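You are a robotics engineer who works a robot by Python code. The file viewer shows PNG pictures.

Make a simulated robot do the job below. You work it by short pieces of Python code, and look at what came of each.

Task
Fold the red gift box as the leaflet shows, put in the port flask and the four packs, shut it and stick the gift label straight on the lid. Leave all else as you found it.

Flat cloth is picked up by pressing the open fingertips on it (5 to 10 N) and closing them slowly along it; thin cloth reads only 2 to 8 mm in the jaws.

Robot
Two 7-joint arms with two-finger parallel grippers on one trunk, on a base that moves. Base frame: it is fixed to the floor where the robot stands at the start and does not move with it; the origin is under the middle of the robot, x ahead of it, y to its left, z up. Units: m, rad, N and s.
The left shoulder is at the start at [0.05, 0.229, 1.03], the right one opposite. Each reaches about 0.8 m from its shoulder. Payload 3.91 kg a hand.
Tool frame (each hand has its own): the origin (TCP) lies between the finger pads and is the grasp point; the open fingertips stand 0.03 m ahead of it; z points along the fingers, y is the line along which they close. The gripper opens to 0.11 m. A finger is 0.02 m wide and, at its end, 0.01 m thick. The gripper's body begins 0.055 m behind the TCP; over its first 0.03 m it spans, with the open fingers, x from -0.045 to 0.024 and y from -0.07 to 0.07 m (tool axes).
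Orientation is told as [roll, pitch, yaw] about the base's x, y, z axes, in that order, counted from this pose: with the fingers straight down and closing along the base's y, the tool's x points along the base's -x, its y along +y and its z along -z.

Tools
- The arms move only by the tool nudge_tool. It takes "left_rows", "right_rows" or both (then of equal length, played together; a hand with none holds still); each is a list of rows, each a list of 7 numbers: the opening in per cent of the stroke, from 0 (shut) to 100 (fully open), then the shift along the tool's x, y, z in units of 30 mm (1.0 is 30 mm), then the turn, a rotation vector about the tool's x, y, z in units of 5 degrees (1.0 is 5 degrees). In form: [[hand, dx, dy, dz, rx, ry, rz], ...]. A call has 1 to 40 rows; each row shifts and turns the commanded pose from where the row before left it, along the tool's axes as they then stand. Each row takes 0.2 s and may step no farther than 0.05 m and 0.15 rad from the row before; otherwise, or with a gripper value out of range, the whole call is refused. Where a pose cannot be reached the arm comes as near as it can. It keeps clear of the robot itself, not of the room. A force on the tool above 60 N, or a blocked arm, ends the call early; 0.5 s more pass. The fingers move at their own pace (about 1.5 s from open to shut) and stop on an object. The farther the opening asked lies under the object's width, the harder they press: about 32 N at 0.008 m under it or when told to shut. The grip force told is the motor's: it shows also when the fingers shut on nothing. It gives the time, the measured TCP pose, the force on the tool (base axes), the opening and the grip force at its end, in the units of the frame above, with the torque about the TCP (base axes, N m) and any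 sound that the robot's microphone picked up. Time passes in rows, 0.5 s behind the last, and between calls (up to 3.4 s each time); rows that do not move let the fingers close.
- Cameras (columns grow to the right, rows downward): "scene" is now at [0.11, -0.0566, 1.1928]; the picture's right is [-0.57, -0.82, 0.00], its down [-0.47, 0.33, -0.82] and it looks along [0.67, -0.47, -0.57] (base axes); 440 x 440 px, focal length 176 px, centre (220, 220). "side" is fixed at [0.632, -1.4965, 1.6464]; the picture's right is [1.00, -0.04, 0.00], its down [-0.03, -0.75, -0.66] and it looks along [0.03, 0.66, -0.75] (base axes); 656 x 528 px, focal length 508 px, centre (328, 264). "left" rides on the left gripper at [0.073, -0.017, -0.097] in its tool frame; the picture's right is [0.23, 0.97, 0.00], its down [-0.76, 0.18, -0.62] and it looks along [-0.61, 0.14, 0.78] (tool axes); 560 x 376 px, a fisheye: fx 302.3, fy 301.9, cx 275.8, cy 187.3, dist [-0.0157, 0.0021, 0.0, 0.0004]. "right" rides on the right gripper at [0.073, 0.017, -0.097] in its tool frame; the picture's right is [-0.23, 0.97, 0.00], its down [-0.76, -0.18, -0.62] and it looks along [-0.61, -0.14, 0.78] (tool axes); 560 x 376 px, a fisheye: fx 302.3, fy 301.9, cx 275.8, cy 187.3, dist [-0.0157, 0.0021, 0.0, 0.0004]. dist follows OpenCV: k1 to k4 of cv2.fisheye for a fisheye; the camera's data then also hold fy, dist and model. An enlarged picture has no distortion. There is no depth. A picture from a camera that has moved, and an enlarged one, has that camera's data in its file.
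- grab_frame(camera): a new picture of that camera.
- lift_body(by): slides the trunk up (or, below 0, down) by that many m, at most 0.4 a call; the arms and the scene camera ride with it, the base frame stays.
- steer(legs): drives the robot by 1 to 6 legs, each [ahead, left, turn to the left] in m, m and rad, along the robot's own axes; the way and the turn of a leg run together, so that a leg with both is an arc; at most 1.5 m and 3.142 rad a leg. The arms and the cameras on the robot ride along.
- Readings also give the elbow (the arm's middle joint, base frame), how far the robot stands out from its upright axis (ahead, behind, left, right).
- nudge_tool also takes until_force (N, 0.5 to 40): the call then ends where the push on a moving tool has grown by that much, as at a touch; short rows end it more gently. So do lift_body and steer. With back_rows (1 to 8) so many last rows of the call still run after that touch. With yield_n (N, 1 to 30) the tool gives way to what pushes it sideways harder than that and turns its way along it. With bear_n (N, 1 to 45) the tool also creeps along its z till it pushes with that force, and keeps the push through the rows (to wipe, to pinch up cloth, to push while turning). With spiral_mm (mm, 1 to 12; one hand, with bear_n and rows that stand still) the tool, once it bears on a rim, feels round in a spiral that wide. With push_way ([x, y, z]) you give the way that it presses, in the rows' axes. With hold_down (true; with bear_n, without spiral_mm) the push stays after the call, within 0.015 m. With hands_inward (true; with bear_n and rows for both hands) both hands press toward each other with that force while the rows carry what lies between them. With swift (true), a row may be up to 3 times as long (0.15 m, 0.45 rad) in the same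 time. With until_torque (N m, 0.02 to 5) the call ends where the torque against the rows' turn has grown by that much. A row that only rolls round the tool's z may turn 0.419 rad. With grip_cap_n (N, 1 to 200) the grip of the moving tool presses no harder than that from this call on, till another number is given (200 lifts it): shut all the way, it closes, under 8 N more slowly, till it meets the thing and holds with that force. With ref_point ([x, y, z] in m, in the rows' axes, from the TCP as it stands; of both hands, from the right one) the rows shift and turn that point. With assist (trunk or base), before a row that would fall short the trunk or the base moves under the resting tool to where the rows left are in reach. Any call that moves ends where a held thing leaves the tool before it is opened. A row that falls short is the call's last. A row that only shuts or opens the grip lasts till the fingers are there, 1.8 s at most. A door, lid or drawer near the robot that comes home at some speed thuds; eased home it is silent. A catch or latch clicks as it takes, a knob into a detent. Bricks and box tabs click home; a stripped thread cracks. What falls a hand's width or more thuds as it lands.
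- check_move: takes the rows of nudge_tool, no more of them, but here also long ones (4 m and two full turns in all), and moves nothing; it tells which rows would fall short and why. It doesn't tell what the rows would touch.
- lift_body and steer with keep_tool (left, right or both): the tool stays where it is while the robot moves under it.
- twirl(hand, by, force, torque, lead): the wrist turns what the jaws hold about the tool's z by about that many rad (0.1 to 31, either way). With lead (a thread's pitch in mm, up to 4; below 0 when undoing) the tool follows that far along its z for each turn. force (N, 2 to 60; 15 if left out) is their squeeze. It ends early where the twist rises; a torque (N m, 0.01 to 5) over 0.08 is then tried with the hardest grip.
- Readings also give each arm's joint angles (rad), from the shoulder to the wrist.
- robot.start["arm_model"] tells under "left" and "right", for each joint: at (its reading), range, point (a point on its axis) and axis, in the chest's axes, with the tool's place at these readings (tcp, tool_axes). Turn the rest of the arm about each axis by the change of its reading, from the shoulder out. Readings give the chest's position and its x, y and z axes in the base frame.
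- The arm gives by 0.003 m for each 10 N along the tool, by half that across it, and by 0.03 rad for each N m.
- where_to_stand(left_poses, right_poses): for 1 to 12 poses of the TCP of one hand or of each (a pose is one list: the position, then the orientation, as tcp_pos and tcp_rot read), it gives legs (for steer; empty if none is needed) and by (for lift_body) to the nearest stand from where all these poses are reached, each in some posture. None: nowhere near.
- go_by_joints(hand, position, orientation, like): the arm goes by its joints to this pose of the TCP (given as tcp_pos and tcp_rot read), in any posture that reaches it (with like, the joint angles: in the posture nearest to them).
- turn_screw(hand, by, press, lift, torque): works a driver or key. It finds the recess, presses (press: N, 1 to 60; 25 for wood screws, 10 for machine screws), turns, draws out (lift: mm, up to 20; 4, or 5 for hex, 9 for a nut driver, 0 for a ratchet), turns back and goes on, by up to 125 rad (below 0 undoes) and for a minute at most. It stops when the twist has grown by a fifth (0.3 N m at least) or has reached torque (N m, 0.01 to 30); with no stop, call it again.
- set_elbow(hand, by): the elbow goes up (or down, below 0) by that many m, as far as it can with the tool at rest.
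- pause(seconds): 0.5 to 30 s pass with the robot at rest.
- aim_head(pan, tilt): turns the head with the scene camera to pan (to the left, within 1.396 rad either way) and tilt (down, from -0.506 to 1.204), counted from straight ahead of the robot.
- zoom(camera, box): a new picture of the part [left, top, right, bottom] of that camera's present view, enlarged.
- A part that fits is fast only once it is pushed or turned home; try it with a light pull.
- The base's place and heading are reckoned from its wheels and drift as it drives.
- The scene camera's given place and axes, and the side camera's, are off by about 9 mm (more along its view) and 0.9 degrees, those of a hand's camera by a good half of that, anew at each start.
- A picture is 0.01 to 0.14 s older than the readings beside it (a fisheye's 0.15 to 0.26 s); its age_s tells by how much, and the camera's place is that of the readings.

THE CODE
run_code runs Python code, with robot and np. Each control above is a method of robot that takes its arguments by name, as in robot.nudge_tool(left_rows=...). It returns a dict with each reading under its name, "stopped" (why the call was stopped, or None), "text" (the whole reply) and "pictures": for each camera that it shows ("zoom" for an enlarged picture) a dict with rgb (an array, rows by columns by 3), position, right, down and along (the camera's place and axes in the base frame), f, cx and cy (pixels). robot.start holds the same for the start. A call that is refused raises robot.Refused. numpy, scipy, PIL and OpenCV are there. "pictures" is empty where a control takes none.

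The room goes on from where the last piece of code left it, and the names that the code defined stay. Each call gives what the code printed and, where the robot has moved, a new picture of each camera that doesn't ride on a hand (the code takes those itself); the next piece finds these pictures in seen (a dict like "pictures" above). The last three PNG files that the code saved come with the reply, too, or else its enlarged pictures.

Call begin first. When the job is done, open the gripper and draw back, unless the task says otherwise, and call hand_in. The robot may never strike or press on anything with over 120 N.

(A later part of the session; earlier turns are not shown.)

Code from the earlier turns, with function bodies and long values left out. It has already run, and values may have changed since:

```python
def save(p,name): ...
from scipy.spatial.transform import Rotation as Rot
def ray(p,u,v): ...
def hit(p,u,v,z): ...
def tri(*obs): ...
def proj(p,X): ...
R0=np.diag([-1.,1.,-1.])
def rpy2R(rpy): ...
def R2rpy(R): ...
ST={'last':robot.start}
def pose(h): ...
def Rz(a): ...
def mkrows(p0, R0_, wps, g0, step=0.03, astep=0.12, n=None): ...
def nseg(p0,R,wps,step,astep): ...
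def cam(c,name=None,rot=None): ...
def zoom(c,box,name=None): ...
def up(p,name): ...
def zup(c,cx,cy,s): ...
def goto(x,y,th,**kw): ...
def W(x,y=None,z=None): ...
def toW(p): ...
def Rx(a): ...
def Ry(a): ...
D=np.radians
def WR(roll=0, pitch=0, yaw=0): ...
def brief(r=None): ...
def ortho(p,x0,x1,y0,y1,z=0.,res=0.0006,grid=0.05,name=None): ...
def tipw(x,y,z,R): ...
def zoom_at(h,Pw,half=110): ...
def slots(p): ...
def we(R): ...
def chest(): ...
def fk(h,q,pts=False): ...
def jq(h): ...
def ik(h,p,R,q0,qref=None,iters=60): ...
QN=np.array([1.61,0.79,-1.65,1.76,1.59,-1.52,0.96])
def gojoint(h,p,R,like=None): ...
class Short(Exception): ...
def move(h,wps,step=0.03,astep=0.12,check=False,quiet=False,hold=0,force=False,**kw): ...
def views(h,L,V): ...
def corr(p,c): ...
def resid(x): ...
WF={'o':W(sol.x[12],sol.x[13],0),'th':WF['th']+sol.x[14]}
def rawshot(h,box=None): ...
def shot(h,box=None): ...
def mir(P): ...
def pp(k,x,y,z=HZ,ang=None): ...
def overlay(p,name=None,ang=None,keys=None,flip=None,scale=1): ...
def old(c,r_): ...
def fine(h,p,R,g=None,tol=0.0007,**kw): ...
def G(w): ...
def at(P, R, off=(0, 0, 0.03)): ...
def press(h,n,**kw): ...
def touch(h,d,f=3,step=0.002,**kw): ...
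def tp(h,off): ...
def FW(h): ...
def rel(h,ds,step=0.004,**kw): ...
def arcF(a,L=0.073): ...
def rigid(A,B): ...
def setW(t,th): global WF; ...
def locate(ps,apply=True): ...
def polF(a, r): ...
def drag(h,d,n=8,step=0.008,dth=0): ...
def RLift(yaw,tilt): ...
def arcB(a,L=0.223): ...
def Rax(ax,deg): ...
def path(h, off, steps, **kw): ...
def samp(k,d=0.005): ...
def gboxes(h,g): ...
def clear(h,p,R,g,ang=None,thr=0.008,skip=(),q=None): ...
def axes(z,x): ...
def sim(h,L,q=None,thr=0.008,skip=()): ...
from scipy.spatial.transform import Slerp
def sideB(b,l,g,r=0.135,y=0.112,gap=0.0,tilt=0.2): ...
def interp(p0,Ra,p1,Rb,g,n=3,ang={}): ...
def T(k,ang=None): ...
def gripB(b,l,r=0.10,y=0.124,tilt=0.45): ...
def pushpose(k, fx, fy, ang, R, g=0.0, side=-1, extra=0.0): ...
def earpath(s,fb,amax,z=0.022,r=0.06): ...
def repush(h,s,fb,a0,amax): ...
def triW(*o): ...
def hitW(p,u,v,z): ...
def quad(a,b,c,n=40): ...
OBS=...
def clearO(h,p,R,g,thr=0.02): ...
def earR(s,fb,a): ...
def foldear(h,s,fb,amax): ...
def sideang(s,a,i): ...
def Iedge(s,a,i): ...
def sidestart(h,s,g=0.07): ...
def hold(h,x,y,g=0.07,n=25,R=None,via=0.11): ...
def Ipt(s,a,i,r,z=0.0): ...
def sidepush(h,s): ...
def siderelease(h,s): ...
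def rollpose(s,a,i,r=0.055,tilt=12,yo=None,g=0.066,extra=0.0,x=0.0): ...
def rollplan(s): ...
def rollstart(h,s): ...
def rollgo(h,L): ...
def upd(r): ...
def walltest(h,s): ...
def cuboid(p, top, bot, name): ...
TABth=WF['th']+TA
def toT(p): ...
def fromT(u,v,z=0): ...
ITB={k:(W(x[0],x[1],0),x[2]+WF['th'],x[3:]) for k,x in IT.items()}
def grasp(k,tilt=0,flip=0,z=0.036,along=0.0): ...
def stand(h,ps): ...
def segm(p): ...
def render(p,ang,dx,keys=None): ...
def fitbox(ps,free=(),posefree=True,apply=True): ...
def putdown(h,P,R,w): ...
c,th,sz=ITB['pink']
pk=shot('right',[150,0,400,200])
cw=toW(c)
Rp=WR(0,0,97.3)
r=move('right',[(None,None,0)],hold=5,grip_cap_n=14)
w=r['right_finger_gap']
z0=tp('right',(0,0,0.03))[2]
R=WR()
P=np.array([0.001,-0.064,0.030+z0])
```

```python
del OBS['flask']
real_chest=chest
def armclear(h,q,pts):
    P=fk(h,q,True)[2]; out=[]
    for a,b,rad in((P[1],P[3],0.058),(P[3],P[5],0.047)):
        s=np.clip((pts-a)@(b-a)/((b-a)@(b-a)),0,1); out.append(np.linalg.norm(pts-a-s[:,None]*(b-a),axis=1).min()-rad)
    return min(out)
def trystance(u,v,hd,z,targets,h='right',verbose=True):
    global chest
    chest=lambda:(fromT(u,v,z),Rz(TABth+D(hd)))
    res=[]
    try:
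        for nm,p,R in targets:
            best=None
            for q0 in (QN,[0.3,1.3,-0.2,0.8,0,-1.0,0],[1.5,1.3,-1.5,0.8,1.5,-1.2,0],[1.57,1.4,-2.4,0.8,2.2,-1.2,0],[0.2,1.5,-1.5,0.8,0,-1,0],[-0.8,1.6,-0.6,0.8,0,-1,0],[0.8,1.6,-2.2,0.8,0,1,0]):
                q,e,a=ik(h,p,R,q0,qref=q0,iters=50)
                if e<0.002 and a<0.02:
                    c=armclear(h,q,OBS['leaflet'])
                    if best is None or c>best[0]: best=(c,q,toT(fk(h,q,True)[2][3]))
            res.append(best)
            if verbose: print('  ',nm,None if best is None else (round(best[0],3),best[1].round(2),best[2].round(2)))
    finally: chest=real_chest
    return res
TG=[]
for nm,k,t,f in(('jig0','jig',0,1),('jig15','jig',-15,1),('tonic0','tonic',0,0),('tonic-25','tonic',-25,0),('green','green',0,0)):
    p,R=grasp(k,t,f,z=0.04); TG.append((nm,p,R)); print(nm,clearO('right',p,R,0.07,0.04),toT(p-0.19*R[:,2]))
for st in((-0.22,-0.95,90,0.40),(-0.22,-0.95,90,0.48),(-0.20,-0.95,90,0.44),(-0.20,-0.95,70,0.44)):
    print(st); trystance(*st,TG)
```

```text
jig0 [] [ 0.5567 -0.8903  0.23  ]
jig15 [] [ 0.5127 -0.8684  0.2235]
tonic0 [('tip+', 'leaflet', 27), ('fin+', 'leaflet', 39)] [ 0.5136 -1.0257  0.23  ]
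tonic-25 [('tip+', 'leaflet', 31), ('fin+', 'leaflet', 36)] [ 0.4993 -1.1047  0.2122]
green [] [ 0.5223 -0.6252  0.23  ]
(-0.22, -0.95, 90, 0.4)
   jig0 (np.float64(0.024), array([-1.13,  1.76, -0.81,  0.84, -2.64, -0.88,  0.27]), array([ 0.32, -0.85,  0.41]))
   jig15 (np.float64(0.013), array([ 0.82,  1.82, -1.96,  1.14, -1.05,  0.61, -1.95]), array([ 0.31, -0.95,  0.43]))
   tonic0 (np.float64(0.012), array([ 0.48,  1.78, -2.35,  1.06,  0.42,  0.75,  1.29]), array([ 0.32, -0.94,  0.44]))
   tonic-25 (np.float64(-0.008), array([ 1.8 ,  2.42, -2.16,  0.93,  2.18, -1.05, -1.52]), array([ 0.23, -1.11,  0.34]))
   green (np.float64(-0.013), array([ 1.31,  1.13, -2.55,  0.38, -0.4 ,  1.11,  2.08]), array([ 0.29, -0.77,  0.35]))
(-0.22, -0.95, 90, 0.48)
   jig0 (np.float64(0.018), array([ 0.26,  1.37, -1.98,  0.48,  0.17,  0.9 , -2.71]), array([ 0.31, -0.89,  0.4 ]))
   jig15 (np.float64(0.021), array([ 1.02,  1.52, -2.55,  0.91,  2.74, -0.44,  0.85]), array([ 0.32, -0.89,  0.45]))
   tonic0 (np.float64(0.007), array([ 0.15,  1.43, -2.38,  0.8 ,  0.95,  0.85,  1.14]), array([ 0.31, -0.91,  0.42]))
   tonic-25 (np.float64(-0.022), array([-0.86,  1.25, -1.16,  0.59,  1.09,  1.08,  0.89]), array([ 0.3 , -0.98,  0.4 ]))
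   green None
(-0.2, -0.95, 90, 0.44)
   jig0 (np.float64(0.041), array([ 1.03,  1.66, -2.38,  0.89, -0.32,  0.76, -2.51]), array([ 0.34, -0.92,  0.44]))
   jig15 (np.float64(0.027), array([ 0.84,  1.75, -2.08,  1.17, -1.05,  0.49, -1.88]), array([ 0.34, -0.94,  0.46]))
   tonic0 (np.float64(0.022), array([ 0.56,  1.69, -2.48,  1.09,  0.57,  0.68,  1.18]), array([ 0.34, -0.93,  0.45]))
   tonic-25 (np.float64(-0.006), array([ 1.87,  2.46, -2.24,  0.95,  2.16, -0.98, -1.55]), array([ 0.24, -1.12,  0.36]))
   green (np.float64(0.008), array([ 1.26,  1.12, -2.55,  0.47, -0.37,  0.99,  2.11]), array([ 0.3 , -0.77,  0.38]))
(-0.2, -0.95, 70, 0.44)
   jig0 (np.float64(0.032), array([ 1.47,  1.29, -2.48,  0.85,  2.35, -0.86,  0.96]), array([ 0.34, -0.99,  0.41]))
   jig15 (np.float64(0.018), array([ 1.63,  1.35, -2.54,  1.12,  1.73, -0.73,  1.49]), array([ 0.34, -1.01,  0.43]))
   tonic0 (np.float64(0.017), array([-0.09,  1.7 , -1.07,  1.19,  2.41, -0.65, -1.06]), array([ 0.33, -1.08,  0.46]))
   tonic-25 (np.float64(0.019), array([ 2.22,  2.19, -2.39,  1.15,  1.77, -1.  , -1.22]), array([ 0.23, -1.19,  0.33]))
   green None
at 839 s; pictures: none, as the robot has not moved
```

```python
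move('right',[(W(-0.05,-0.1,0.2),WR()),(W(-0.08,-0.2,0.36),WR())],quiet=True)
move('left',[(W(-0.10,0.2,0.36),WR())],quiet=True)
def gotoT(u,v,hd):
    p=fromT(u,v); return goto(p[0],p[1],TABth+D(hd))
gotoT(-0.48,-0.95,0)
upd(robot.aim_head(pan=-0.5,tilt=0.75))
a=shot('scene'); b=shot('right'); save(shot('scene',[100,130,340,370]),'a.png'); up(b,'b.png')
```

```text
t 849.7 stop: None chest [-0.1637, -0.8923, 1.196] 
  l tcp [-0.2369 -0.4355  0.3603] tip [-0.2369 -0.4355  0.3303] rpy [-0.  -0.1  3.9] F [ 0.1 -0.6 -0.5] gap 0.1105 0.0
  r tcp [-0.1892 -0.8326  0.3595] tip [-0.1893 -0.8328  0.3295] rpy [-0.3  0.1  4.1] F [-0.2 -0.7  0. ] gap 0.058 0.1
at 851 s; pictures: scene, side, a.png, b.png
```

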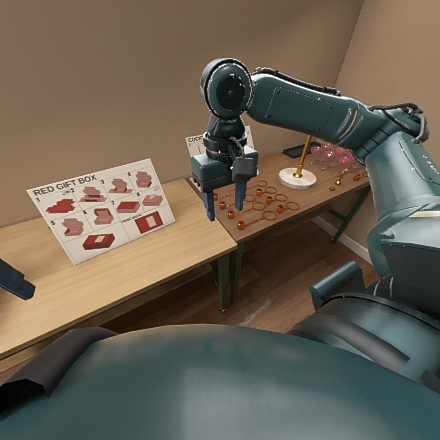

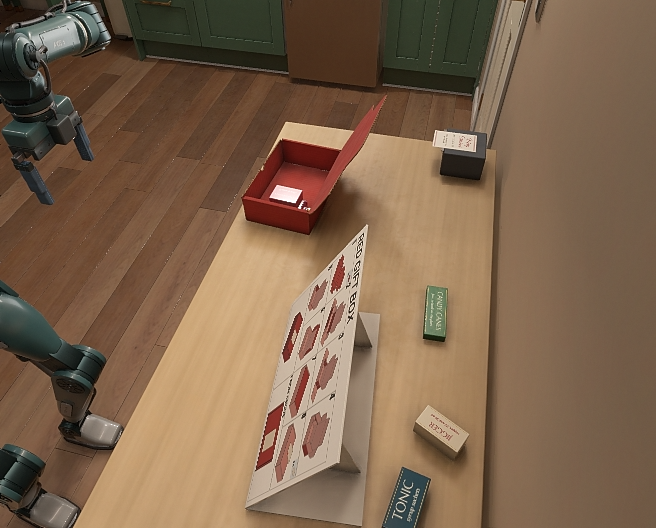

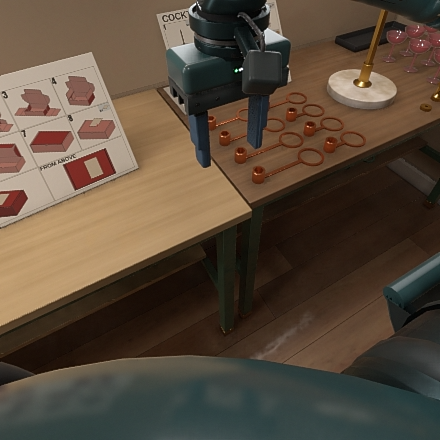

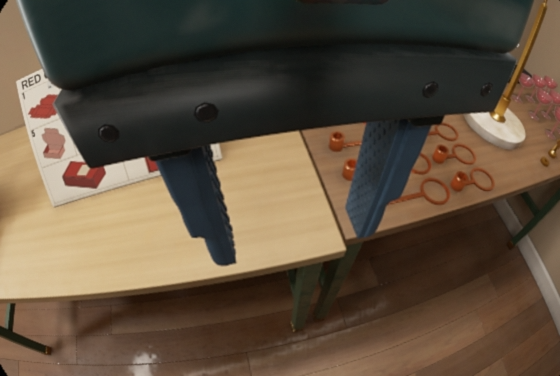

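```python
r=upd(robot.steer(legs=[[0,0,np.pi/2]])); 
gotoT(-0.32,-0.95,90); print(toT(chest()[0]))
def TR(roll=0,pitch=0,yaw=0): return Rz(TABth)@Rz(D(yaw))@Ry(D(pitch))@Rx(D(roll))@R0
print(toT(pose('right')[0]),jq('right'))
move('right',[(fromT(-0.06,-0.68,0.30),TR(0,35,90),100)],hold=3)
ph=shot('right'); up(ph,'a.png')
pz=shot('right',[150,0,450,150]); up(pz,'b.png')
```

```text
t 857.6 stop: None chest [-0.0141, -0.9443, 1.1956] 
  l tcp [-0.6235 -0.3442  0.3602] tip [-0.6235 -0.344   0.3302] rpy [-0.1 -0.2 94.4] F [0.8 0.4 0.3] gap 0.1105 0.0
  r tcp [-0.2256 -0.2941  0.3599] tip [-0.2254 -0.2942  0.3299] rpy [-0.3  0.2 94.6] F [ 0.5  0.5 -0.9] gap 0.058 0.1
[-0.3207 -0.947   0.4356]
[-0.1245 -0.5966  0.3599] [ 1.716  0.93  -1.318  2.157  1.855 -1.833  1.276]
t 859.4 stop: None chest [-0.0142, -0.9444, 1.1956] 
  l tcp [-0.6236 -0.3443  0.3602] tip [-0.6235 -0.3442  0.3302] rpy [-0.1 -0.2 94.4] F [-0.3 -0.8 -0.3] gap 0.1105 0.1
  r tcp [-0.1552 -0.3712  0.3001] tip [-0.1538 -0.3883  0.2755] rpy [-0.2 35.  94.1] F [0.9 0.1 0.5] gap 0.1099 0.1
at 859 s; pictures: scene, side, a.png, b.png
```

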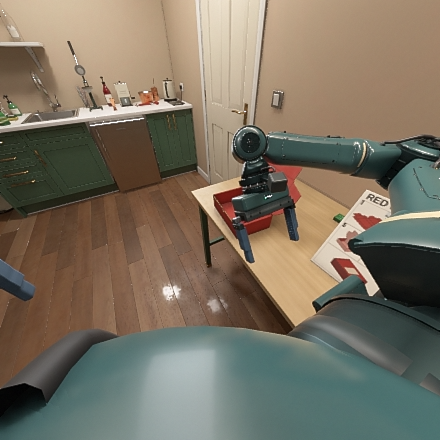

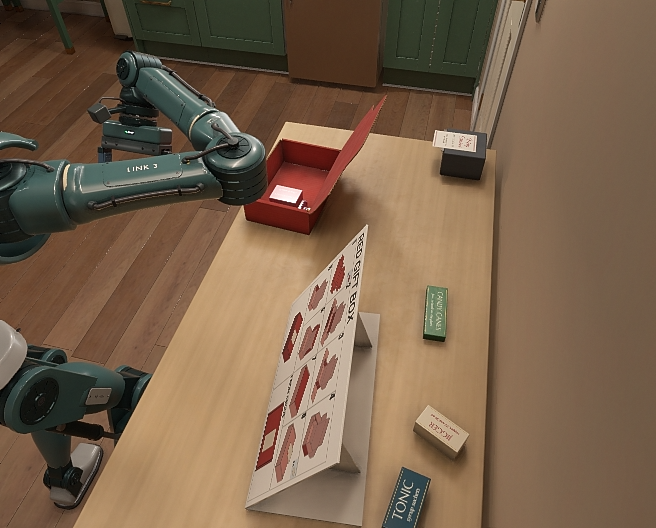

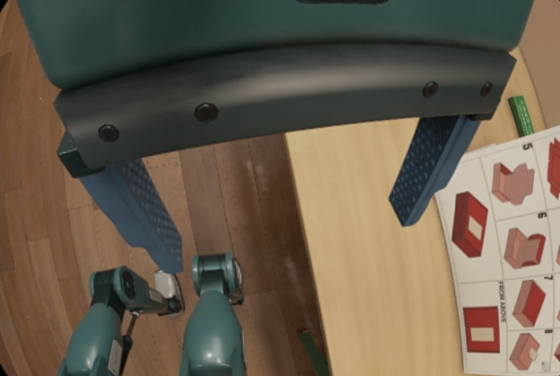

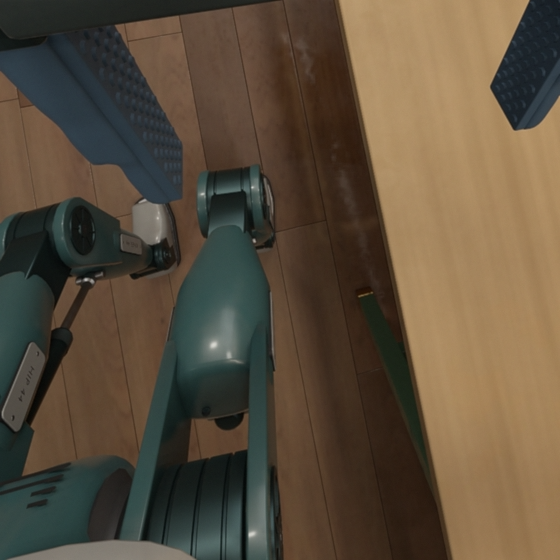

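```python
def fl(p,u,v): H_,W_=p['rgb'].shape[:2]; return (p,W_-u,H_-v)
ps=shot('side')
x,e=tri((ps,40,403),fl(pz,281,520)); print('hip disc',toT(x),e)
print('edge',[toT(hit(*fl(pz,u,v),0.76)) for u,v in((336,0),(400,320),(447,555))])
for z in(0.0,0.05,-0.05): print(z,toT(hit(*fl(pz,284,520),0.76+z)),toT(hit(*fl(pz,273,320),0.76+z-0.15)))
```

```text
hip disc [-0.1457 -1.0149  0.0447] [0.0065, 0.0065]
edge [array([-0.0088, -0.5883,  0.    ]), array([-0.0057, -0.9064,  0.    ]), array([-0.0036, -1.1248,  0.    ])]
0.0 [-0.1444 -1.0496  0.    ] [-0.1387 -0.9457 -0.15  ]
0.05 [-0.1369 -1.0059  0.05  ] [-0.1336 -0.9227 -0.1   ]
-0.05 [-0.1519 -1.0933 -0.05  ] [-0.1437 -0.9688 -0.2   ]
at 859 s; pictures: none, as the robot has not moved
```

```python
gotoT(-0.225,-1.06,90)
pz=shot('right',[150,0,450,150]); up(pz,'b.png'); print(toT(chest()[0]),ST['last']['robot x, y, heading'],TABth+np.pi/2)
TG=[]
for nm,k,t,al in(('tonic0','tonic',0,-0.02),('tonic-15','tonic',-15,-0.025),('tonic-30','tonic',-30,-0.025)):
    p,R=grasp(k,t,0,z=0.043,along=al); TG.append((nm,p,R)); print(nm,clearO('right',p,R,0.07,0.04),toT(p-0.19*R[:,2]))
for st in((-0.215,-1.06,90,0.435),(-0.215,-1.14,90,0.435),(-0.215,-1.14,90,0.38)):
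    print(st); trystance(*st,TG)
```

```text
t 865.2 stop: stopped in leg 1: the robot was blocked (the scanner: something stands in the base's way); the commanded pose is now the measured one chest [0.0431, -1.0667, 1.1951] 
  l tcp [-0.5267 -0.4399  0.3601] tip [-0.5267 -0.4398  0.3301] rpy [-0.1 -0.2 94.4] F [ 0.5 -0.2 -0.1] gap 0.1105 0.0
  r tcp [-0.0599 -0.4664  0.2995] tip [-0.0585 -0.4836  0.2749] rpy [-0.3 34.9 94.1] F [-0.   0.9  0. ] gap 0.1099 0.0
  >> stops so far: 1
  >> stopped in leg 1: the robot was blocked (the scanner: something stands in the base's way); the commanded pose is now the measured one
[-0.2317 -1.0487  0.4351] [0.0408, -1.0657, 1.293] 1.2884883885663134
tonic0 [('tip+', 'leaflet', 23), ('fin+', 'leaflet', 40)] [ 0.51   -1.0454  0.233 ]
tonic-15 [('tip+', 'leaflet', 23), ('fin+', 'leaflet', 37)] [ 0.5003 -1.0987  0.2265]
tonic-30 [('tip+', 'leaflet', 27), ('fin+', 'leaflet', 35)] [ 0.4922 -1.1438  0.2075]
(-0.215, -1.06, 90, 0.435)
   tonic0 (np.float64(0.016), array([ 0.37,  1.75, -1.96,  1.13,  0.01,  0.61,  1.67]), array([ 0.32, -1.03,  0.47]))
   tonic-15 (np.float64(0.017), array([ 1.97,  2.37, -2.16,  1.13,  1.68, -1.04, -1.06]), array([ 0.24, -1.2 ,  0.34]))
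   tonic-30 (np.float64(0.05), array([ 1.91,  2.4 , -2.24,  1.06,  2.14, -0.9 , -1.4 ]), array([ 0.24, -1.21,  0.35]))
(-0.215, -1.14, 90, 0.435)
   tonic0 (np.float64(0.014), array([ 0.13,  1.73, -1.51,  1.13,  2.81, -0.63, -1.11]), array([ 0.32, -1.09,  0.46]))
   tonic-15 (np.float64(0.032), array([ 2.07,  2.26, -2.24,  1.18,  1.58, -1.03, -0.85]), array([ 0.26, -1.25,  0.33]))
   tonic-30 (np.float64(0.064), array([ 2.16,  2.4 , -2.16,  1.16,  1.73, -0.97, -1.1 ]), array([ 0.24, -1.27,  0.31]))
(-0.215, -1.14, 90, 0.38)
   tonic0 (np.float64(0.011), array([ 0.01,  1.89, -1.42,  1.24, -0.24,  0.66,  1.99]), array([ 0.31, -1.09,  0.46]))
   tonic-15 (np.float64(0.036), array([ 1.82,  2.24, -2.07,  1.3 ,  1.7 , -1.04, -0.79]), array([ 0.27, -1.26,  0.33]))
   tonic-30 (np.float64(0.069), array([ 1.99,  2.4 , -2.03,  1.29,  1.76, -1.01, -1.  ]), array([ 0.24, -1.28,  0.28]))
at 865 s; pictures: scene, side, b.png
```

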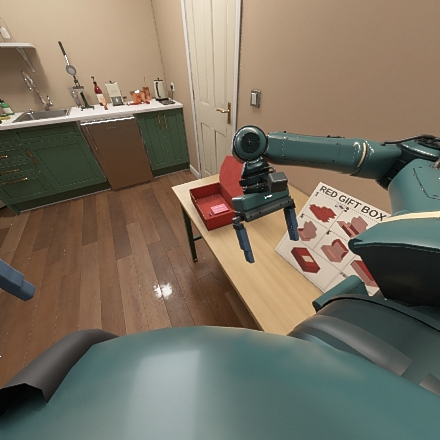

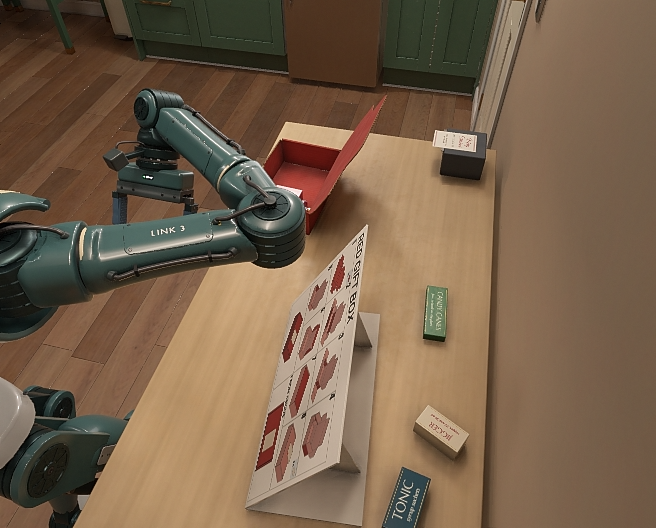

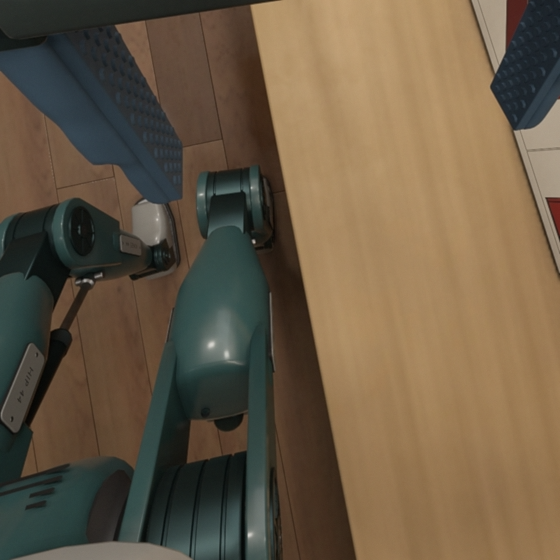

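```python
print('edge',[toT(hit(*fl(pz,u,v),0.76)) for u,v in((250,5),(305,300),(356,555))])
TG=[]
for nm,k,t,al in(('tonic-15','tonic',-15,-0.025),('tonic-30','tonic',-30,-0.025),('tonic-40','tonic',-40,-0.025)):
    p,R=grasp(k,t,0,z=0.04,along=al); TG.append((nm,p,R)); print(nm,clearO('right',p,R,0.07,0.04),toT(p-0.19*R[:,2]))
for st in((-0.232,-1.049,90,0.435),(-0.232,-1.049,90,0.37)):
    print(st); trystance(*st,TG)
TG=[]
for nm,k,t,al in(('jig0','jig',0,-0.02),('jig10','jig',-10,-0.02),('jig-10','jig',10,-0.02)):
    p,R=grasp(k,t,1,z=0.05,along=al); TG.append((nm,p,R)); print(nm,clearO('right',p,R,0.07,0.04),toT(p-0.19*R[:,2]))
for st in((-0.232,-0.93,90,0.435),(-0.232,-0.93,90,0.37),(-0.232,-0.93,80,0.40)):
    print(st); trystance(*st,TG)
```

```text
edge [array([-0.0039, -0.6808,  0.    ]), array([-0.0021, -0.9661,  0.    ]), array([ 0.0025, -1.1972,  0.    ])]
tonic-15 [('tip+', 'leaflet', 23), ('fin+', 'leaflet', 34)] [ 0.5003 -1.0987  0.2235]
tonic-30 [('tip+', 'leaflet', 26), ('fin+', 'leaflet', 32)] [ 0.4922 -1.1438  0.2045]
tonic-40 [('tip+', 'leaflet', 27), ('fin+', 'leaflet', 31)] [ 0.4873 -1.1705  0.1855]
(-0.232, -1.049, 90, 0.435)
   tonic-15 (np.float64(0.01), array([ 2.04,  2.34, -2.16,  1.  ,  1.67, -1.08, -1.15]), array([ 0.23, -1.18,  0.33]))
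   tonic-30 (np.float64(0.042), array([ 1.97,  2.35, -2.26,  0.91,  2.18, -0.96, -1.48]), array([ 0.23, -1.18,  0.34]))
   tonic-40 (np.float64(0.058), array([ 2.09,  2.41, -2.2 ,  0.81,  2.25, -1.05, -1.65]), array([ 0.22, -1.18,  0.32]))
(-0.232, -1.049, 90, 0.37)
   tonic-15 (np.float64(0.017), array([ 1.87,  2.37, -1.97,  1.15,  1.68, -1.18, -1.06]), array([ 0.23, -1.2 ,  0.3 ]))
   tonic-30 (np.float64(0.049), array([ 1.77,  2.39, -2.07,  1.09,  2.16, -1.  , -1.35]), array([ 0.22, -1.21,  0.32]))
   tonic-40 (np.float64(0.067), array([ 1.9 ,  2.45, -2.03,  1.03,  2.22, -1.06, -1.5 ]), array([ 0.21, -1.21,  0.29]))
jig0 [] [ 0.5746 -0.8992  0.24  ]
jig10 [] [ 0.5451 -0.8845  0.2371]
jig-10 [] [ 0.6042 -0.9139  0.2371]
(-0.232, -0.93, 90, 0.435)
   jig0 (np.float64(-0.001), array([ 0.08,  1.37, -2.01,  0.27,  0.39,  1.12, -2.77]), array([ 0.3 , -0.88,  0.35]))
   jig10 (np.float64(0.026), array([ 0.83,  1.6 , -2.36,  0.75, -0.17,  0.69, -2.58]), array([ 0.31, -0.89,  0.42]))
   jig-10 None
(-0.232, -0.93, 90, 0.37)
   jig0 (np.float64(0.013), array([-0.75,  1.67, -1.15,  0.63, -2.76, -1.05,  0.31]), array([ 0.31, -0.87,  0.37]))
   jig10 (np.float64(0.015), array([ 0.93,  1.85, -2.03,  0.92, -0.78,  0.81, -2.31]), array([ 0.3 , -0.94,  0.4 ]))
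   jig-10 None
(-0.232, -0.93, 80, 0.4)
   jig0 (np.float64(0.015), array([ 1.39,  1.5 , -2.47,  0.6 ,  2.57, -1.04,  0.67]), array([ 0.31, -0.94,  0.38]))
   jig10 (np.float64(0.016), array([ 0.54,  1.63, -1.46,  0.89,  2.12, -0.85,  0.99]), array([ 0.31, -0.97,  0.4 ]))
   jig-10 None
at 865 s; pictures: none, as the robot has not moved
```

```python
def stat(h='right'):
    q=jq(h); p,R=pose(h); print('T',toT(p),'q',q.round(2),'elbow',toT(ST['last'][h+'_elbow']).round(3),'arm clear',round(armclear(h,q,OBS['leaflet']),3),clearO(h,p,R,ST['last'][h+'_finger_gap'],0.04),'F',FW(h))
Rt=grasp('tonic',-30)[1]
move('right',[(fromT(0.14,-0.88,0.34),TR(0,0,88),G(0.075))],quiet=True); stat()
move('right',[(fromT(0.30,-1.05,0.34),TR(0,-12,85))],quiet=True); stat()
move('right',[(fromT(0.45,-1.11,0.30),Rt)],quiet=True); stat()
up(shot('right'),'a.png')
```

```text
CHECK right hand would fall short: row 5, 6 (row 5: joint 4 at its end (1 is at the shoulder); short by 0.018 m and 0.07 rad; the last pose is in reach with the trunk moved by -0.05 m; with assist the robot looks for a place from which the rows are in reach)
Traceback (most recent call last):
  File "code110", line 5, in <module>
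    move('right',[(fromT(0.14,-0.88,0.34),TR(0,0,88),G(0.075))],quiet=True); stat()
    ~~~~^^^^^^^^^^^^^^^^^^^^^^^^^^^^^^^^^^^^^^^^^^^^^^^^^^^^^^^^^^^^^^^^^^^
  File "code19", line 12, in move
    if not force: raise Short(c)
                  ^^^^^^^^^^^^^^
Short: right hand would fall short: row 5, 6 (row 5: joint 4 at its end (1 is at the shoulder); short by 0.018 m and 0.07 rad; the last pose is in reach with the trunk moved by -0.05 m; with assist the robot looks for a place from which the rows are in reach)
at 865 s; pictures: scene, side
```

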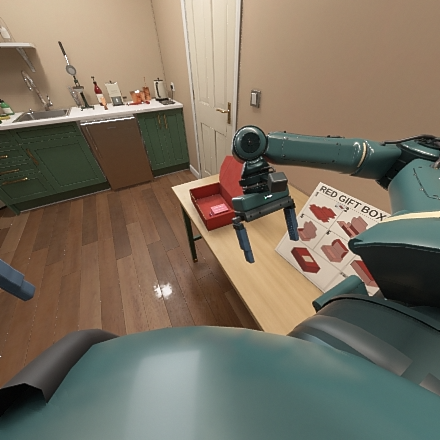

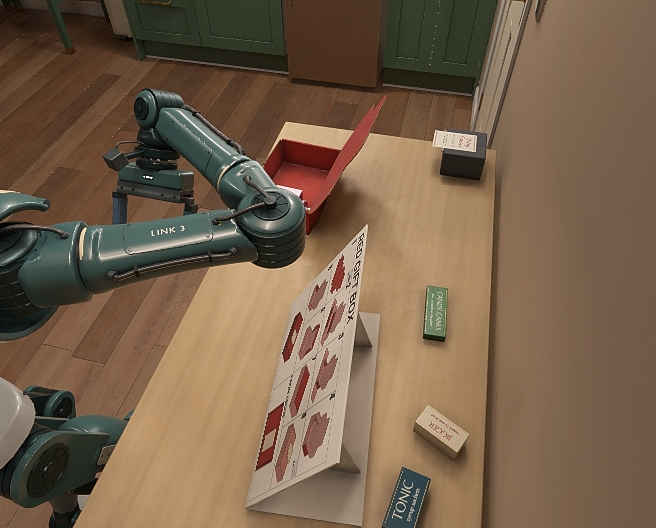

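```python
move('right',[(fromT(0.10,-0.76,0.34),TR(0,10,88),G(0.075)),(fromT(0.27,-0.83,0.35),TR(0,0,86))],quiet=True); stat()
move('right',[(fromT(0.40,-0.97,0.35),TR(0,-10,84))],quiet=True); stat()
move('right',[(fromT(0.48,-1.08,0.32),TR(0,-20,80))],quiet=True,hold=3); stat()
pt1=shot('right'); up(pt1,'a.png')
```

```text
T [ 0.2709 -0.8306  0.3495] q [ 1.41  2.05 -1.11  2.1   1.8  -1.8   0.17] elbow [ 0.28  -1.124  0.468] arm clear 0.182 [] F [-0.3 -0.1  0.5]
T [ 0.4002 -0.9702  0.3518] q [ 1.51  2.44 -1.22  1.79  1.77 -1.71 -0.51] elbow [ 0.212 -1.224  0.448] arm clear 0.203 [] F [-0.7 -0.3 -0.2]
T [ 0.4793 -1.0781  0.3191] q [ 1.64  2.52 -1.32  1.37  1.75 -1.65 -0.94] elbow [ 0.195 -1.237  0.42 ] arm clear 0.184 [('tip+', 'leaflet', 35)] F [-0.4 -0.8  0.2]
at 871 s; pictures: scene, side, a.png
```

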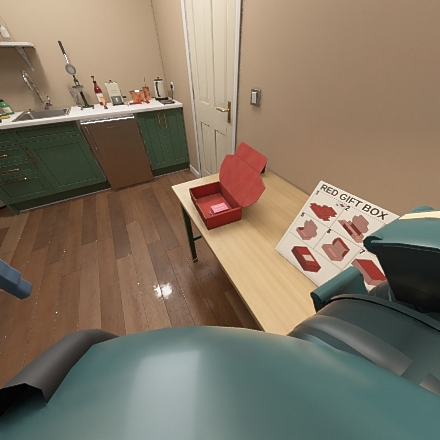

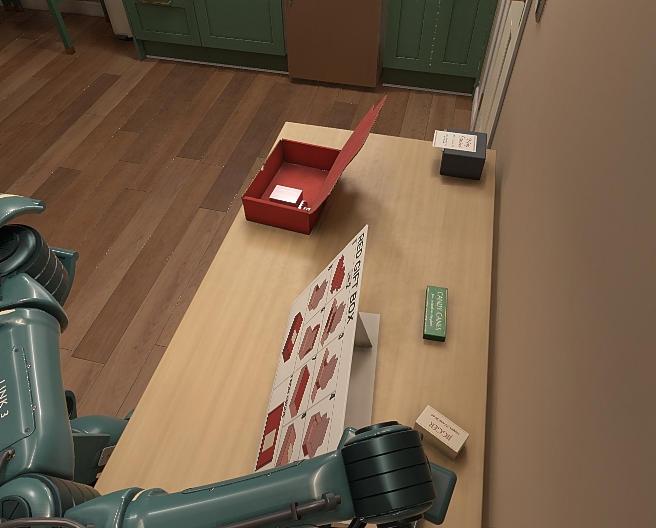

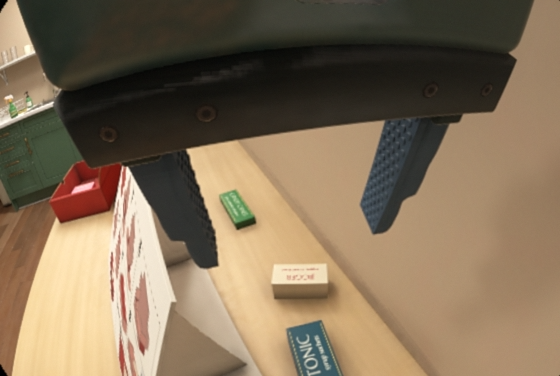

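```python
move('right',[(fromT(0.505,-1.11,0.28),TR(0,-15,80)),(fromT(0.505,-1.11,0.19),TR(0,-15,80))],step=0.02,quiet=True,hold=3); stat()
pt2=shot('right',[170,0,370,160]); up(pt2,'a.png'); up(shot('right'),'b.png')
```

```text
T [ 0.5039 -1.11    0.1897] q [ 1.8   2.48 -1.63  1.2   1.6  -1.46 -1.12] elbow [ 0.201 -1.225  0.375] arm clear 0.104 [] F [-1.4 -0.6  0.2]
at 874 s; pictures: scene, side, a.png, b.png
```

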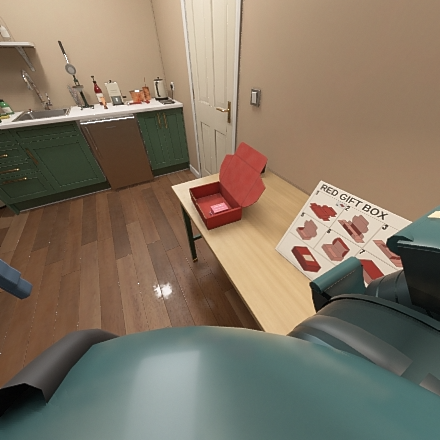

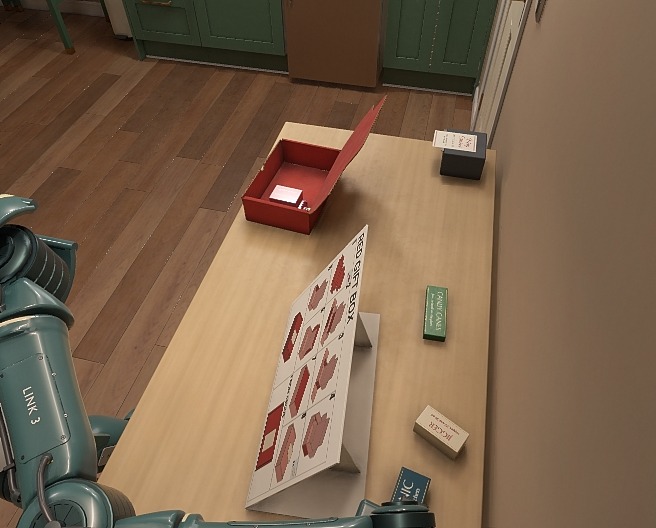

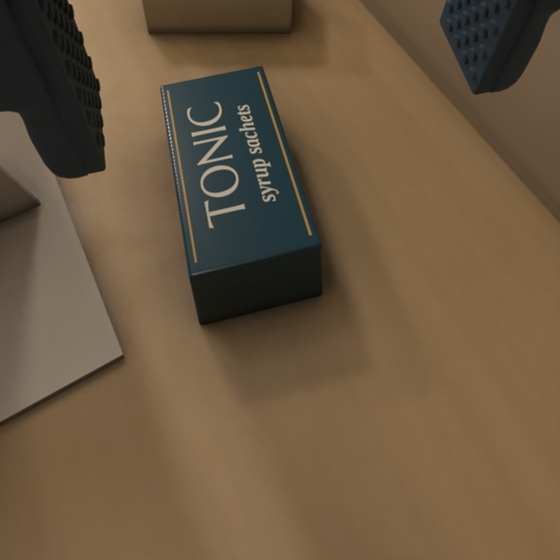

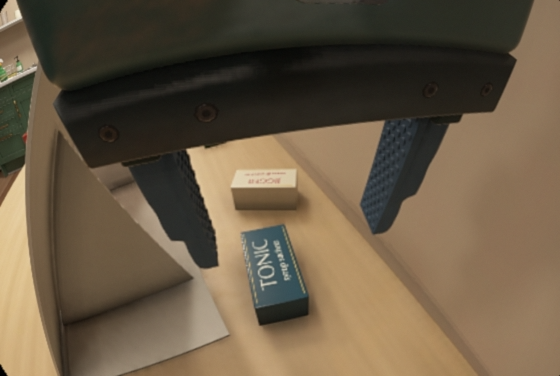

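```python
F_=lambda u,v:(560-u,560-v)
x=cuboid(pt2,[F_(160,86),F_(262,66),F_(321,244),F_(190,275)],{2:F_(322,295),3:F_(200,325)},'tonic')
ITB['tonic']=(W(x[0],x[1],0),x[2]+WF['th'],x[3:]); print(toT(ITB['tonic'][0]))
print('foot corner',toT(hit(pt2,*F_(123,355),0.763)),'model',toT(OBS['leaflet'][-1]))
p,R=grasp('tonic',-25,0,z=0.038,along=-0.012); print(clearO('right',p,R,0.07,0.04))
q,e,a=ik('right',p,R,jq('right'),qref=jq('right')); print(q.round(2),e,armclear('right',q,OBS['leaflet']))
move('right',[(p-0.08*R[:,2],R),(p,R)],check=True)
```

```text
tonic [ 0.4459 -0.6608  1.4827  0.0979  0.0488  0.0351] deg 85.0 res 0.6
[ 0.5164 -1.0147  0.    ]
foot corner [ 0.4541 -1.0593  0.003 ] model [ 0.4444 -1.0649  0.003 ]
[('tip+', 'leaflet', 31), ('fin+', 'leaflet', 35)]
[ 2.26  2.43 -1.97  0.96  1.53 -1.2  -1.27] 2.482534153247273e-16 0.010928939556103093
every row is in reach
at 874 s; pictures: scene, side
```

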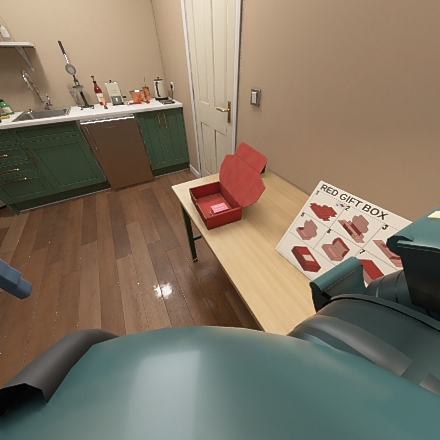

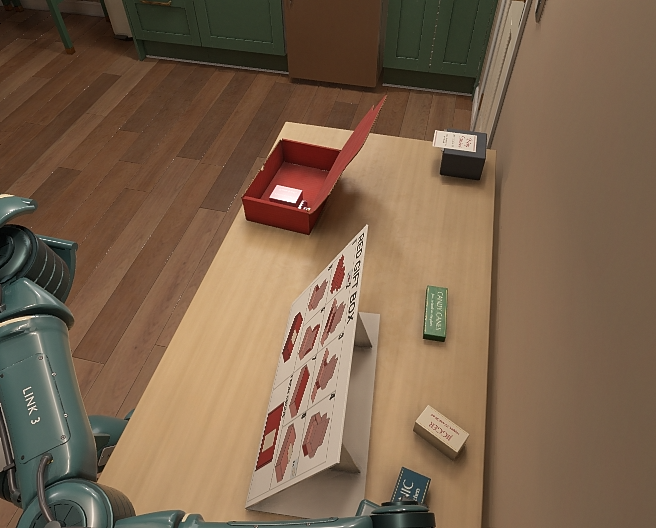

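```python
OBS['leaflet']=OBS['leaflet']+Rz(TABth)@[0.007,0.004,0]
p,R=grasp('tonic',-36,0,z=0.037,along=-0.03); print(clearO('right',p,R,0.07,0.04))
q,e,a=ik('right',p,R,jq('right'),qref=jq('right')); print(q.round(2),e,armclear('right',q,OBS['leaflet']))
move('right',[(p-0.06*R[:,2]+[0,0,0.02],R,G(0.07))],step=0.015,quiet=True); stat()
fine('right',p-0.035*R[:,2],R); stat()
move('right',[(p,R)],step=0.006,quiet=True,until_force=4); stat()
up(shot('right'),'b.png')
```

```text
[('tip+', 'leaflet', 21), ('fin+', 'leaflet', 26)]
[ 2.33  2.49 -1.85  0.86  1.63 -1.25 -1.49] 2.482534153247273e-16 0.04372003013468606
T [ 0.5053 -1.0814  0.104 ] q [ 2.14  2.54 -1.72  1.01  1.7  -1.34 -1.41] elbow [ 0.189 -1.204  0.295] arm clear 0.082 [] F [ 0.3 -0.2 -0.1]
T [ 0.5081 -1.0644  0.0663] q [ 2.23  2.52 -1.8   0.94  1.67 -1.28 -1.46] elbow [ 0.193 -1.188  0.276] arm clear 0.064 [('tip+', 'leaflet', 37)] F [ 0.7 -0.4  0.1]
T [ 0.5118 -1.0442  0.0356] q [ 2.33  2.48 -1.87  0.84  1.65 -1.25 -1.49] elbow [ 0.202 -1.162  0.267] arm clear 0.042 [('tip+', 'leaflet', 21), ('fin+', 'leaflet', 26)] F [ 1.1  0.3 -0.5]
at 879 s; pictures: scene, side, b.png
```

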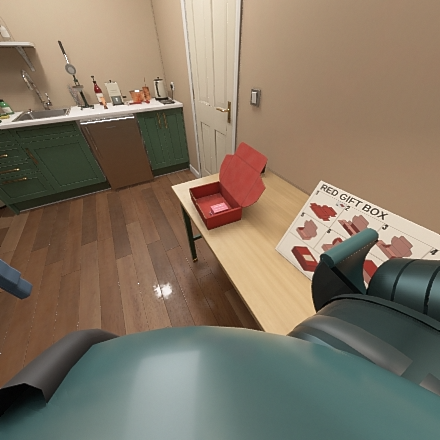

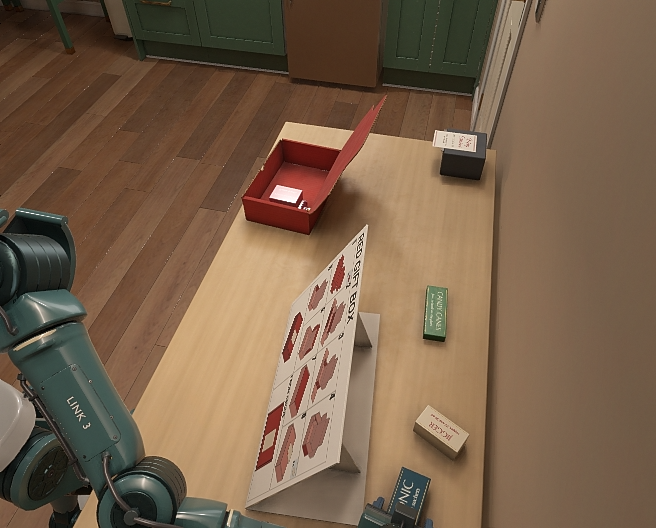

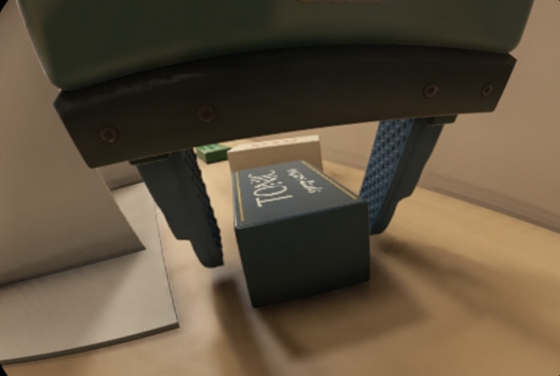

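```python
r=move('right',[(None,None,0)],hold=5,grip_cap_n=18); w=r['right_finger_gap']; zg=toT(pose('right')[0])[2]; Rg=pose('right')[1]
move('right',[(fromT(0.513,-1.044,0.08),Rg),(fromT(0.513,-1.03,0.2),Rg),(fromT(0.505,-0.97,0.30),Rg),(fromT(0.49,-0.90,0.36),Rg)],step=0.02,quiet=True,hold=1); stat()
up(shot('right'),'b.png')
Rs=TR(0,-36,90)
move('right',[(fromT(0.30,-0.76,0.36),Rs),(fromT(0.12,-0.67,0.30),Rs)],step=0.025,quiet=True); stat()
```

```text
t 881.5 stop: None chest [0.0434, -1.0661, 1.1885] 
  l tcp [-0.5267 -0.4399  0.3601] tip [-0.5267 -0.4398  0.3301] rpy [-0.1 -0.2 94.4] F [ 0.   0.5 -0.2] gap 0.1105 0.0
  r tcp [ 0.4434 -0.6907  0.0355] tip [ 0.4449 -0.6732  0.0112] rpy [  0.4 -35.9  84.5] F [0.5 0.1 0.1] gap 0.0498 15.8
  >> stops so far: 1
T [ 0.4913 -0.8986  0.3601] q [ 1.81  2.24 -1.3   1.45  1.74 -1.5  -0.61] elbow [ 0.252 -1.174  0.393] arm clear 0.145 [] F [ 0.3  0.4 -1.8]
T [ 0.1179 -0.6719  0.2977] q [ 1.56  1.7  -1.44  2.44  1.22 -1.19  0.82] elbow [ 0.31  -1.014  0.428] arm clear 0.131 [] F [-0.4  0.4 -1.5]
at 891 s; pictures: scene, side, b.png
```

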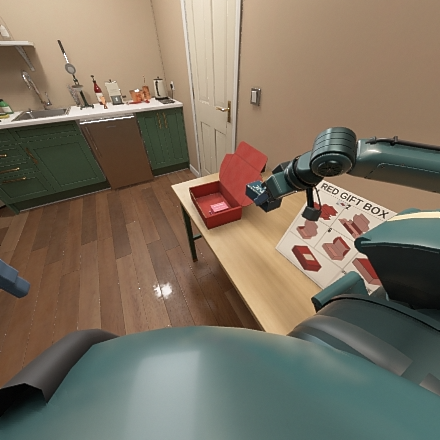

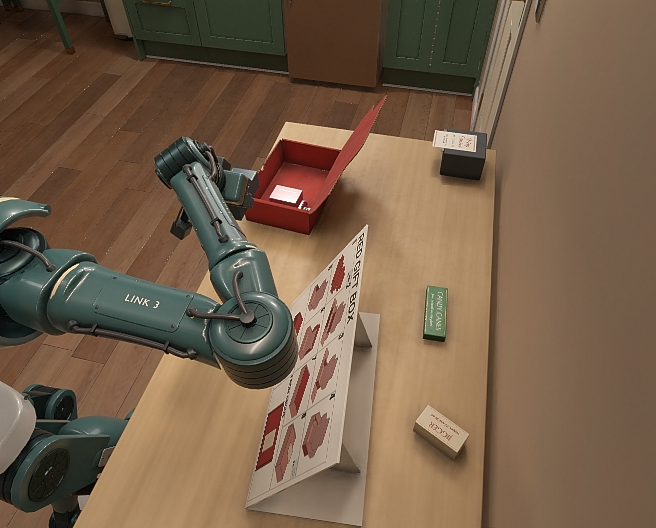

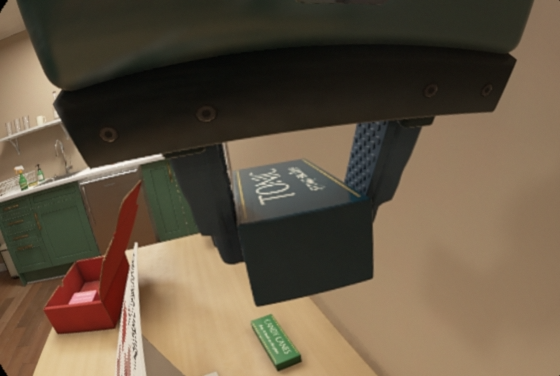

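```python
def safe_go(p,R,n=3,lim=0.03,**kw):
    p0,R0_=pose('right'); sl=Slerp([0,1],Rot.from_matrix([R0_,R]))
    for s_ in np.linspace(0,1,n+1)[1:]:
        move('right',[(p0+(p-p0)*s_,sl(s_).as_matrix())],quiet=True,**kw); stat()
        if armclear('right',jq('right'),OBS['leaflet'])<lim: print('too close'); return False
    return True
ok=safe_go(fromT(0.085,-0.60,zg+0.015),Rs,n=4,step=0.02)
if ok:
    fine('right',fromT(0.085,-0.60,zg+0.008),Rs)
    touch('right',(0,0,-0.014),f=2.5); stat()
    move('right',[(None,None,G(0.07))],hold=4,quiet=True)
    rel('right',[(0,0,0.08)],step=0.015)
    ITB['tonic']=(fromT(0.085,-0.57),TABth+np.pi/2,ITB['tonic'][2])
```

```text
T [ 0.11   -0.6537  0.2376] q [ 1.42  1.61 -1.57  2.39  0.97 -1.05  0.95] elbow [ 0.304 -0.987  0.423] arm clear 0.127 [] F [ 0.5 -0.8 -1.7]
T [ 0.1032 -0.6362  0.1745] q [ 1.28  1.49 -1.66  2.29  0.73 -0.94  1.09] elbow [ 0.305 -0.955  0.411] arm clear 0.115 [] F [-0.5 -0.4 -1.7]
T [ 0.092  -0.6176  0.1124] q [ 1.17  1.33 -1.72  2.14  0.54 -0.87  1.24] elbow [ 0.295 -0.914  0.393] arm clear 0.101 [] F [ 0.1  0.4 -1.4]
T [ 0.0847 -0.5992  0.0489] q [ 1.1   1.19 -1.79  1.96  0.37 -0.78  1.39] elbow [ 0.277 -0.88   0.36 ] arm clear 0.09 [] F [-0.3  0.4 -2.3]
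T [ 0.0859 -0.5985  0.035 ] q [ 1.06  1.17 -1.79  1.92  0.34 -0.75  1.41] elbow [ 0.278 -0.877  0.353] arm clear 0.088 [] F [ 1.3  0.7 -0.1]
at 902 s; pictures: scene, side
```

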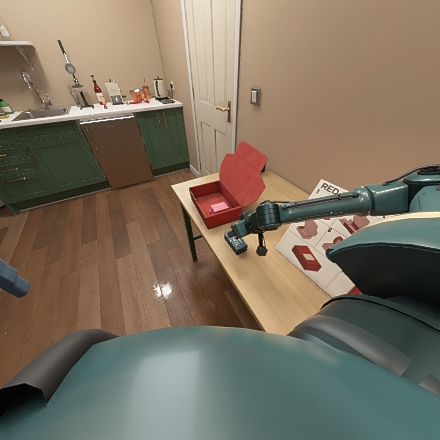

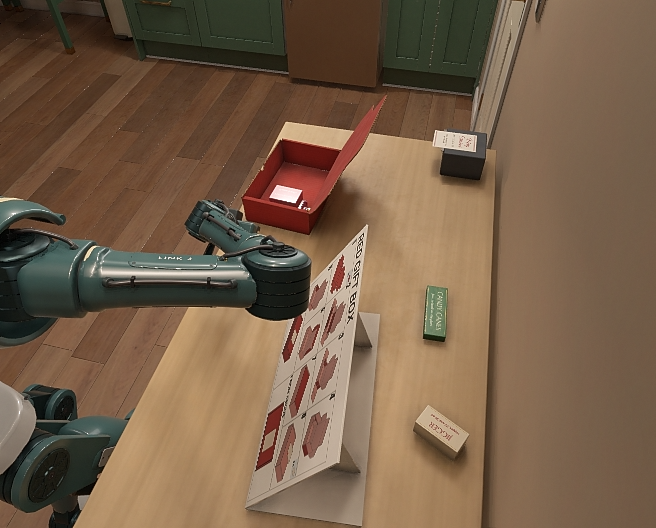

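```python
move('right',[(fromT(0.10,-0.64,0.25),TR(0,-20,85)),(fromT(0.25,-0.72,0.36),TR(0,0,70))],quiet=True); stat()
gotoT(-0.232,-0.92,90); print(toT(chest()[0])); stat()
move('right',[(fromT(0.40,-0.72,0.36),TR(0,0,30),G(0.065))],quiet=True); stat()
move('right',[(fromT(0.53,-0.86,0.33),TR(0,0,-26))],quiet=True,hold=3); stat()
up(shot('right'),'b.png')
```

```text
T [ 0.2494 -0.721   0.3596] q [ 1.66  1.6  -1.24  1.87  1.7  -1.98  0.64] elbow [ 0.307 -0.989  0.432] arm clear 0.132 [] F [-0.1  0.1 -0.7]
t 907.3 stop: None chest [0.0787, -0.947, 1.1847] 
  l tcp [-0.5348 -0.3153  0.3615] tip [-0.5348 -0.3153  0.3315] rpy [ 0.  -0.1 94.7] F [-0.6  0.1  0.4] gap 0.1105 0.0
  r tcp [ 0.1473 -0.2631  0.3613] tip [ 0.1474 -0.2632  0.3313] rpy [-0.2  0.2 74.4] F [0.1 0.4 0.6] gap 0.0698 0.0
  >> stops so far: 1
[-0.2308 -0.9238  0.4247]
T [ 0.2497 -0.5948  0.3613] q [ 1.66  1.6  -1.24  1.87  1.7  -1.98  0.64] elbow [ 0.31  -0.864  0.431] arm clear 0.127 [] F [0.1 0.4 0.6]
T [ 0.4002 -0.7217  0.3582] q [ 1.19  2.06 -1.02  1.63  1.77 -1.77  0.69] elbow [ 0.28  -0.99   0.481] arm clear 0.192 [] F [ 0.6 -0.3 -0.2]
T [ 0.5316 -0.8603  0.3327] q [ 1.18  2.14 -1.23  1.11  1.75 -1.66  1.04] elbow [ 0.272 -1.008  0.489] arm clear 0.191 [] F [ 0.  -0.1  0. ]
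at 912 s; pictures: scene, side, b.png
```

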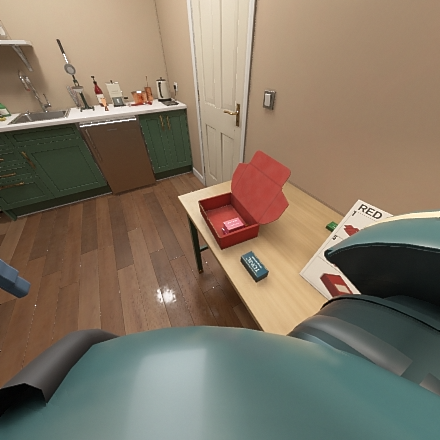

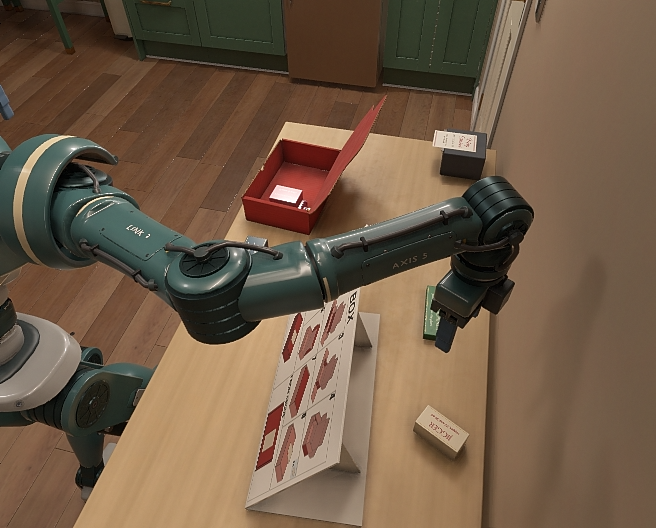

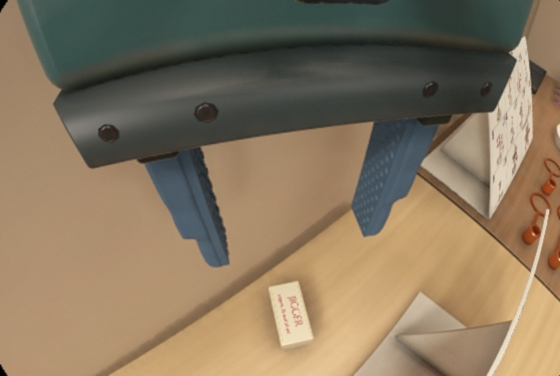

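```python
r=upd(robot.set_elbow(hand='right',by=0.08)); stat()
safe_go(fromT(0.537,-0.875,0.17),TR(0,0,-26),n=3,step=0.02,hold=2)
pj2=shot('right',[170,20,350,200]); up(pj2,'a.png')
```

```text
T [ 0.5314 -0.8607  0.333 ] q [ 0.68  2.23 -1.32  1.11  2.26 -1.39  0.91] elbow [ 0.254 -0.977  0.564] arm clear 0.225 [] F [-0.1  0.3 -0.4]
T [ 0.5317 -0.8637  0.2801] q [ 0.73  2.18 -1.44  1.14  2.26 -1.26  0.9 ] elbow [ 0.264 -0.975  0.548] arm clear 0.184 [] F [-0.8  0.4  0. ]
T [ 0.5367 -0.87    0.2227] q [ 0.8   2.1  -1.61  1.13  2.27 -1.14  0.88] elbow [ 0.275 -0.976  0.527] arm clear 0.142 [] F [-0.2  1.1  0.1]
T [ 0.535  -0.8746  0.1697] q [ 0.88  2.02 -1.78  1.1   2.3  -1.03  0.87] elbow [ 0.287 -0.963  0.503] arm clear 0.102 [] F [ 0.1 -0.5 -0.7]
at 917 s; pictures: scene, side, a.png
```

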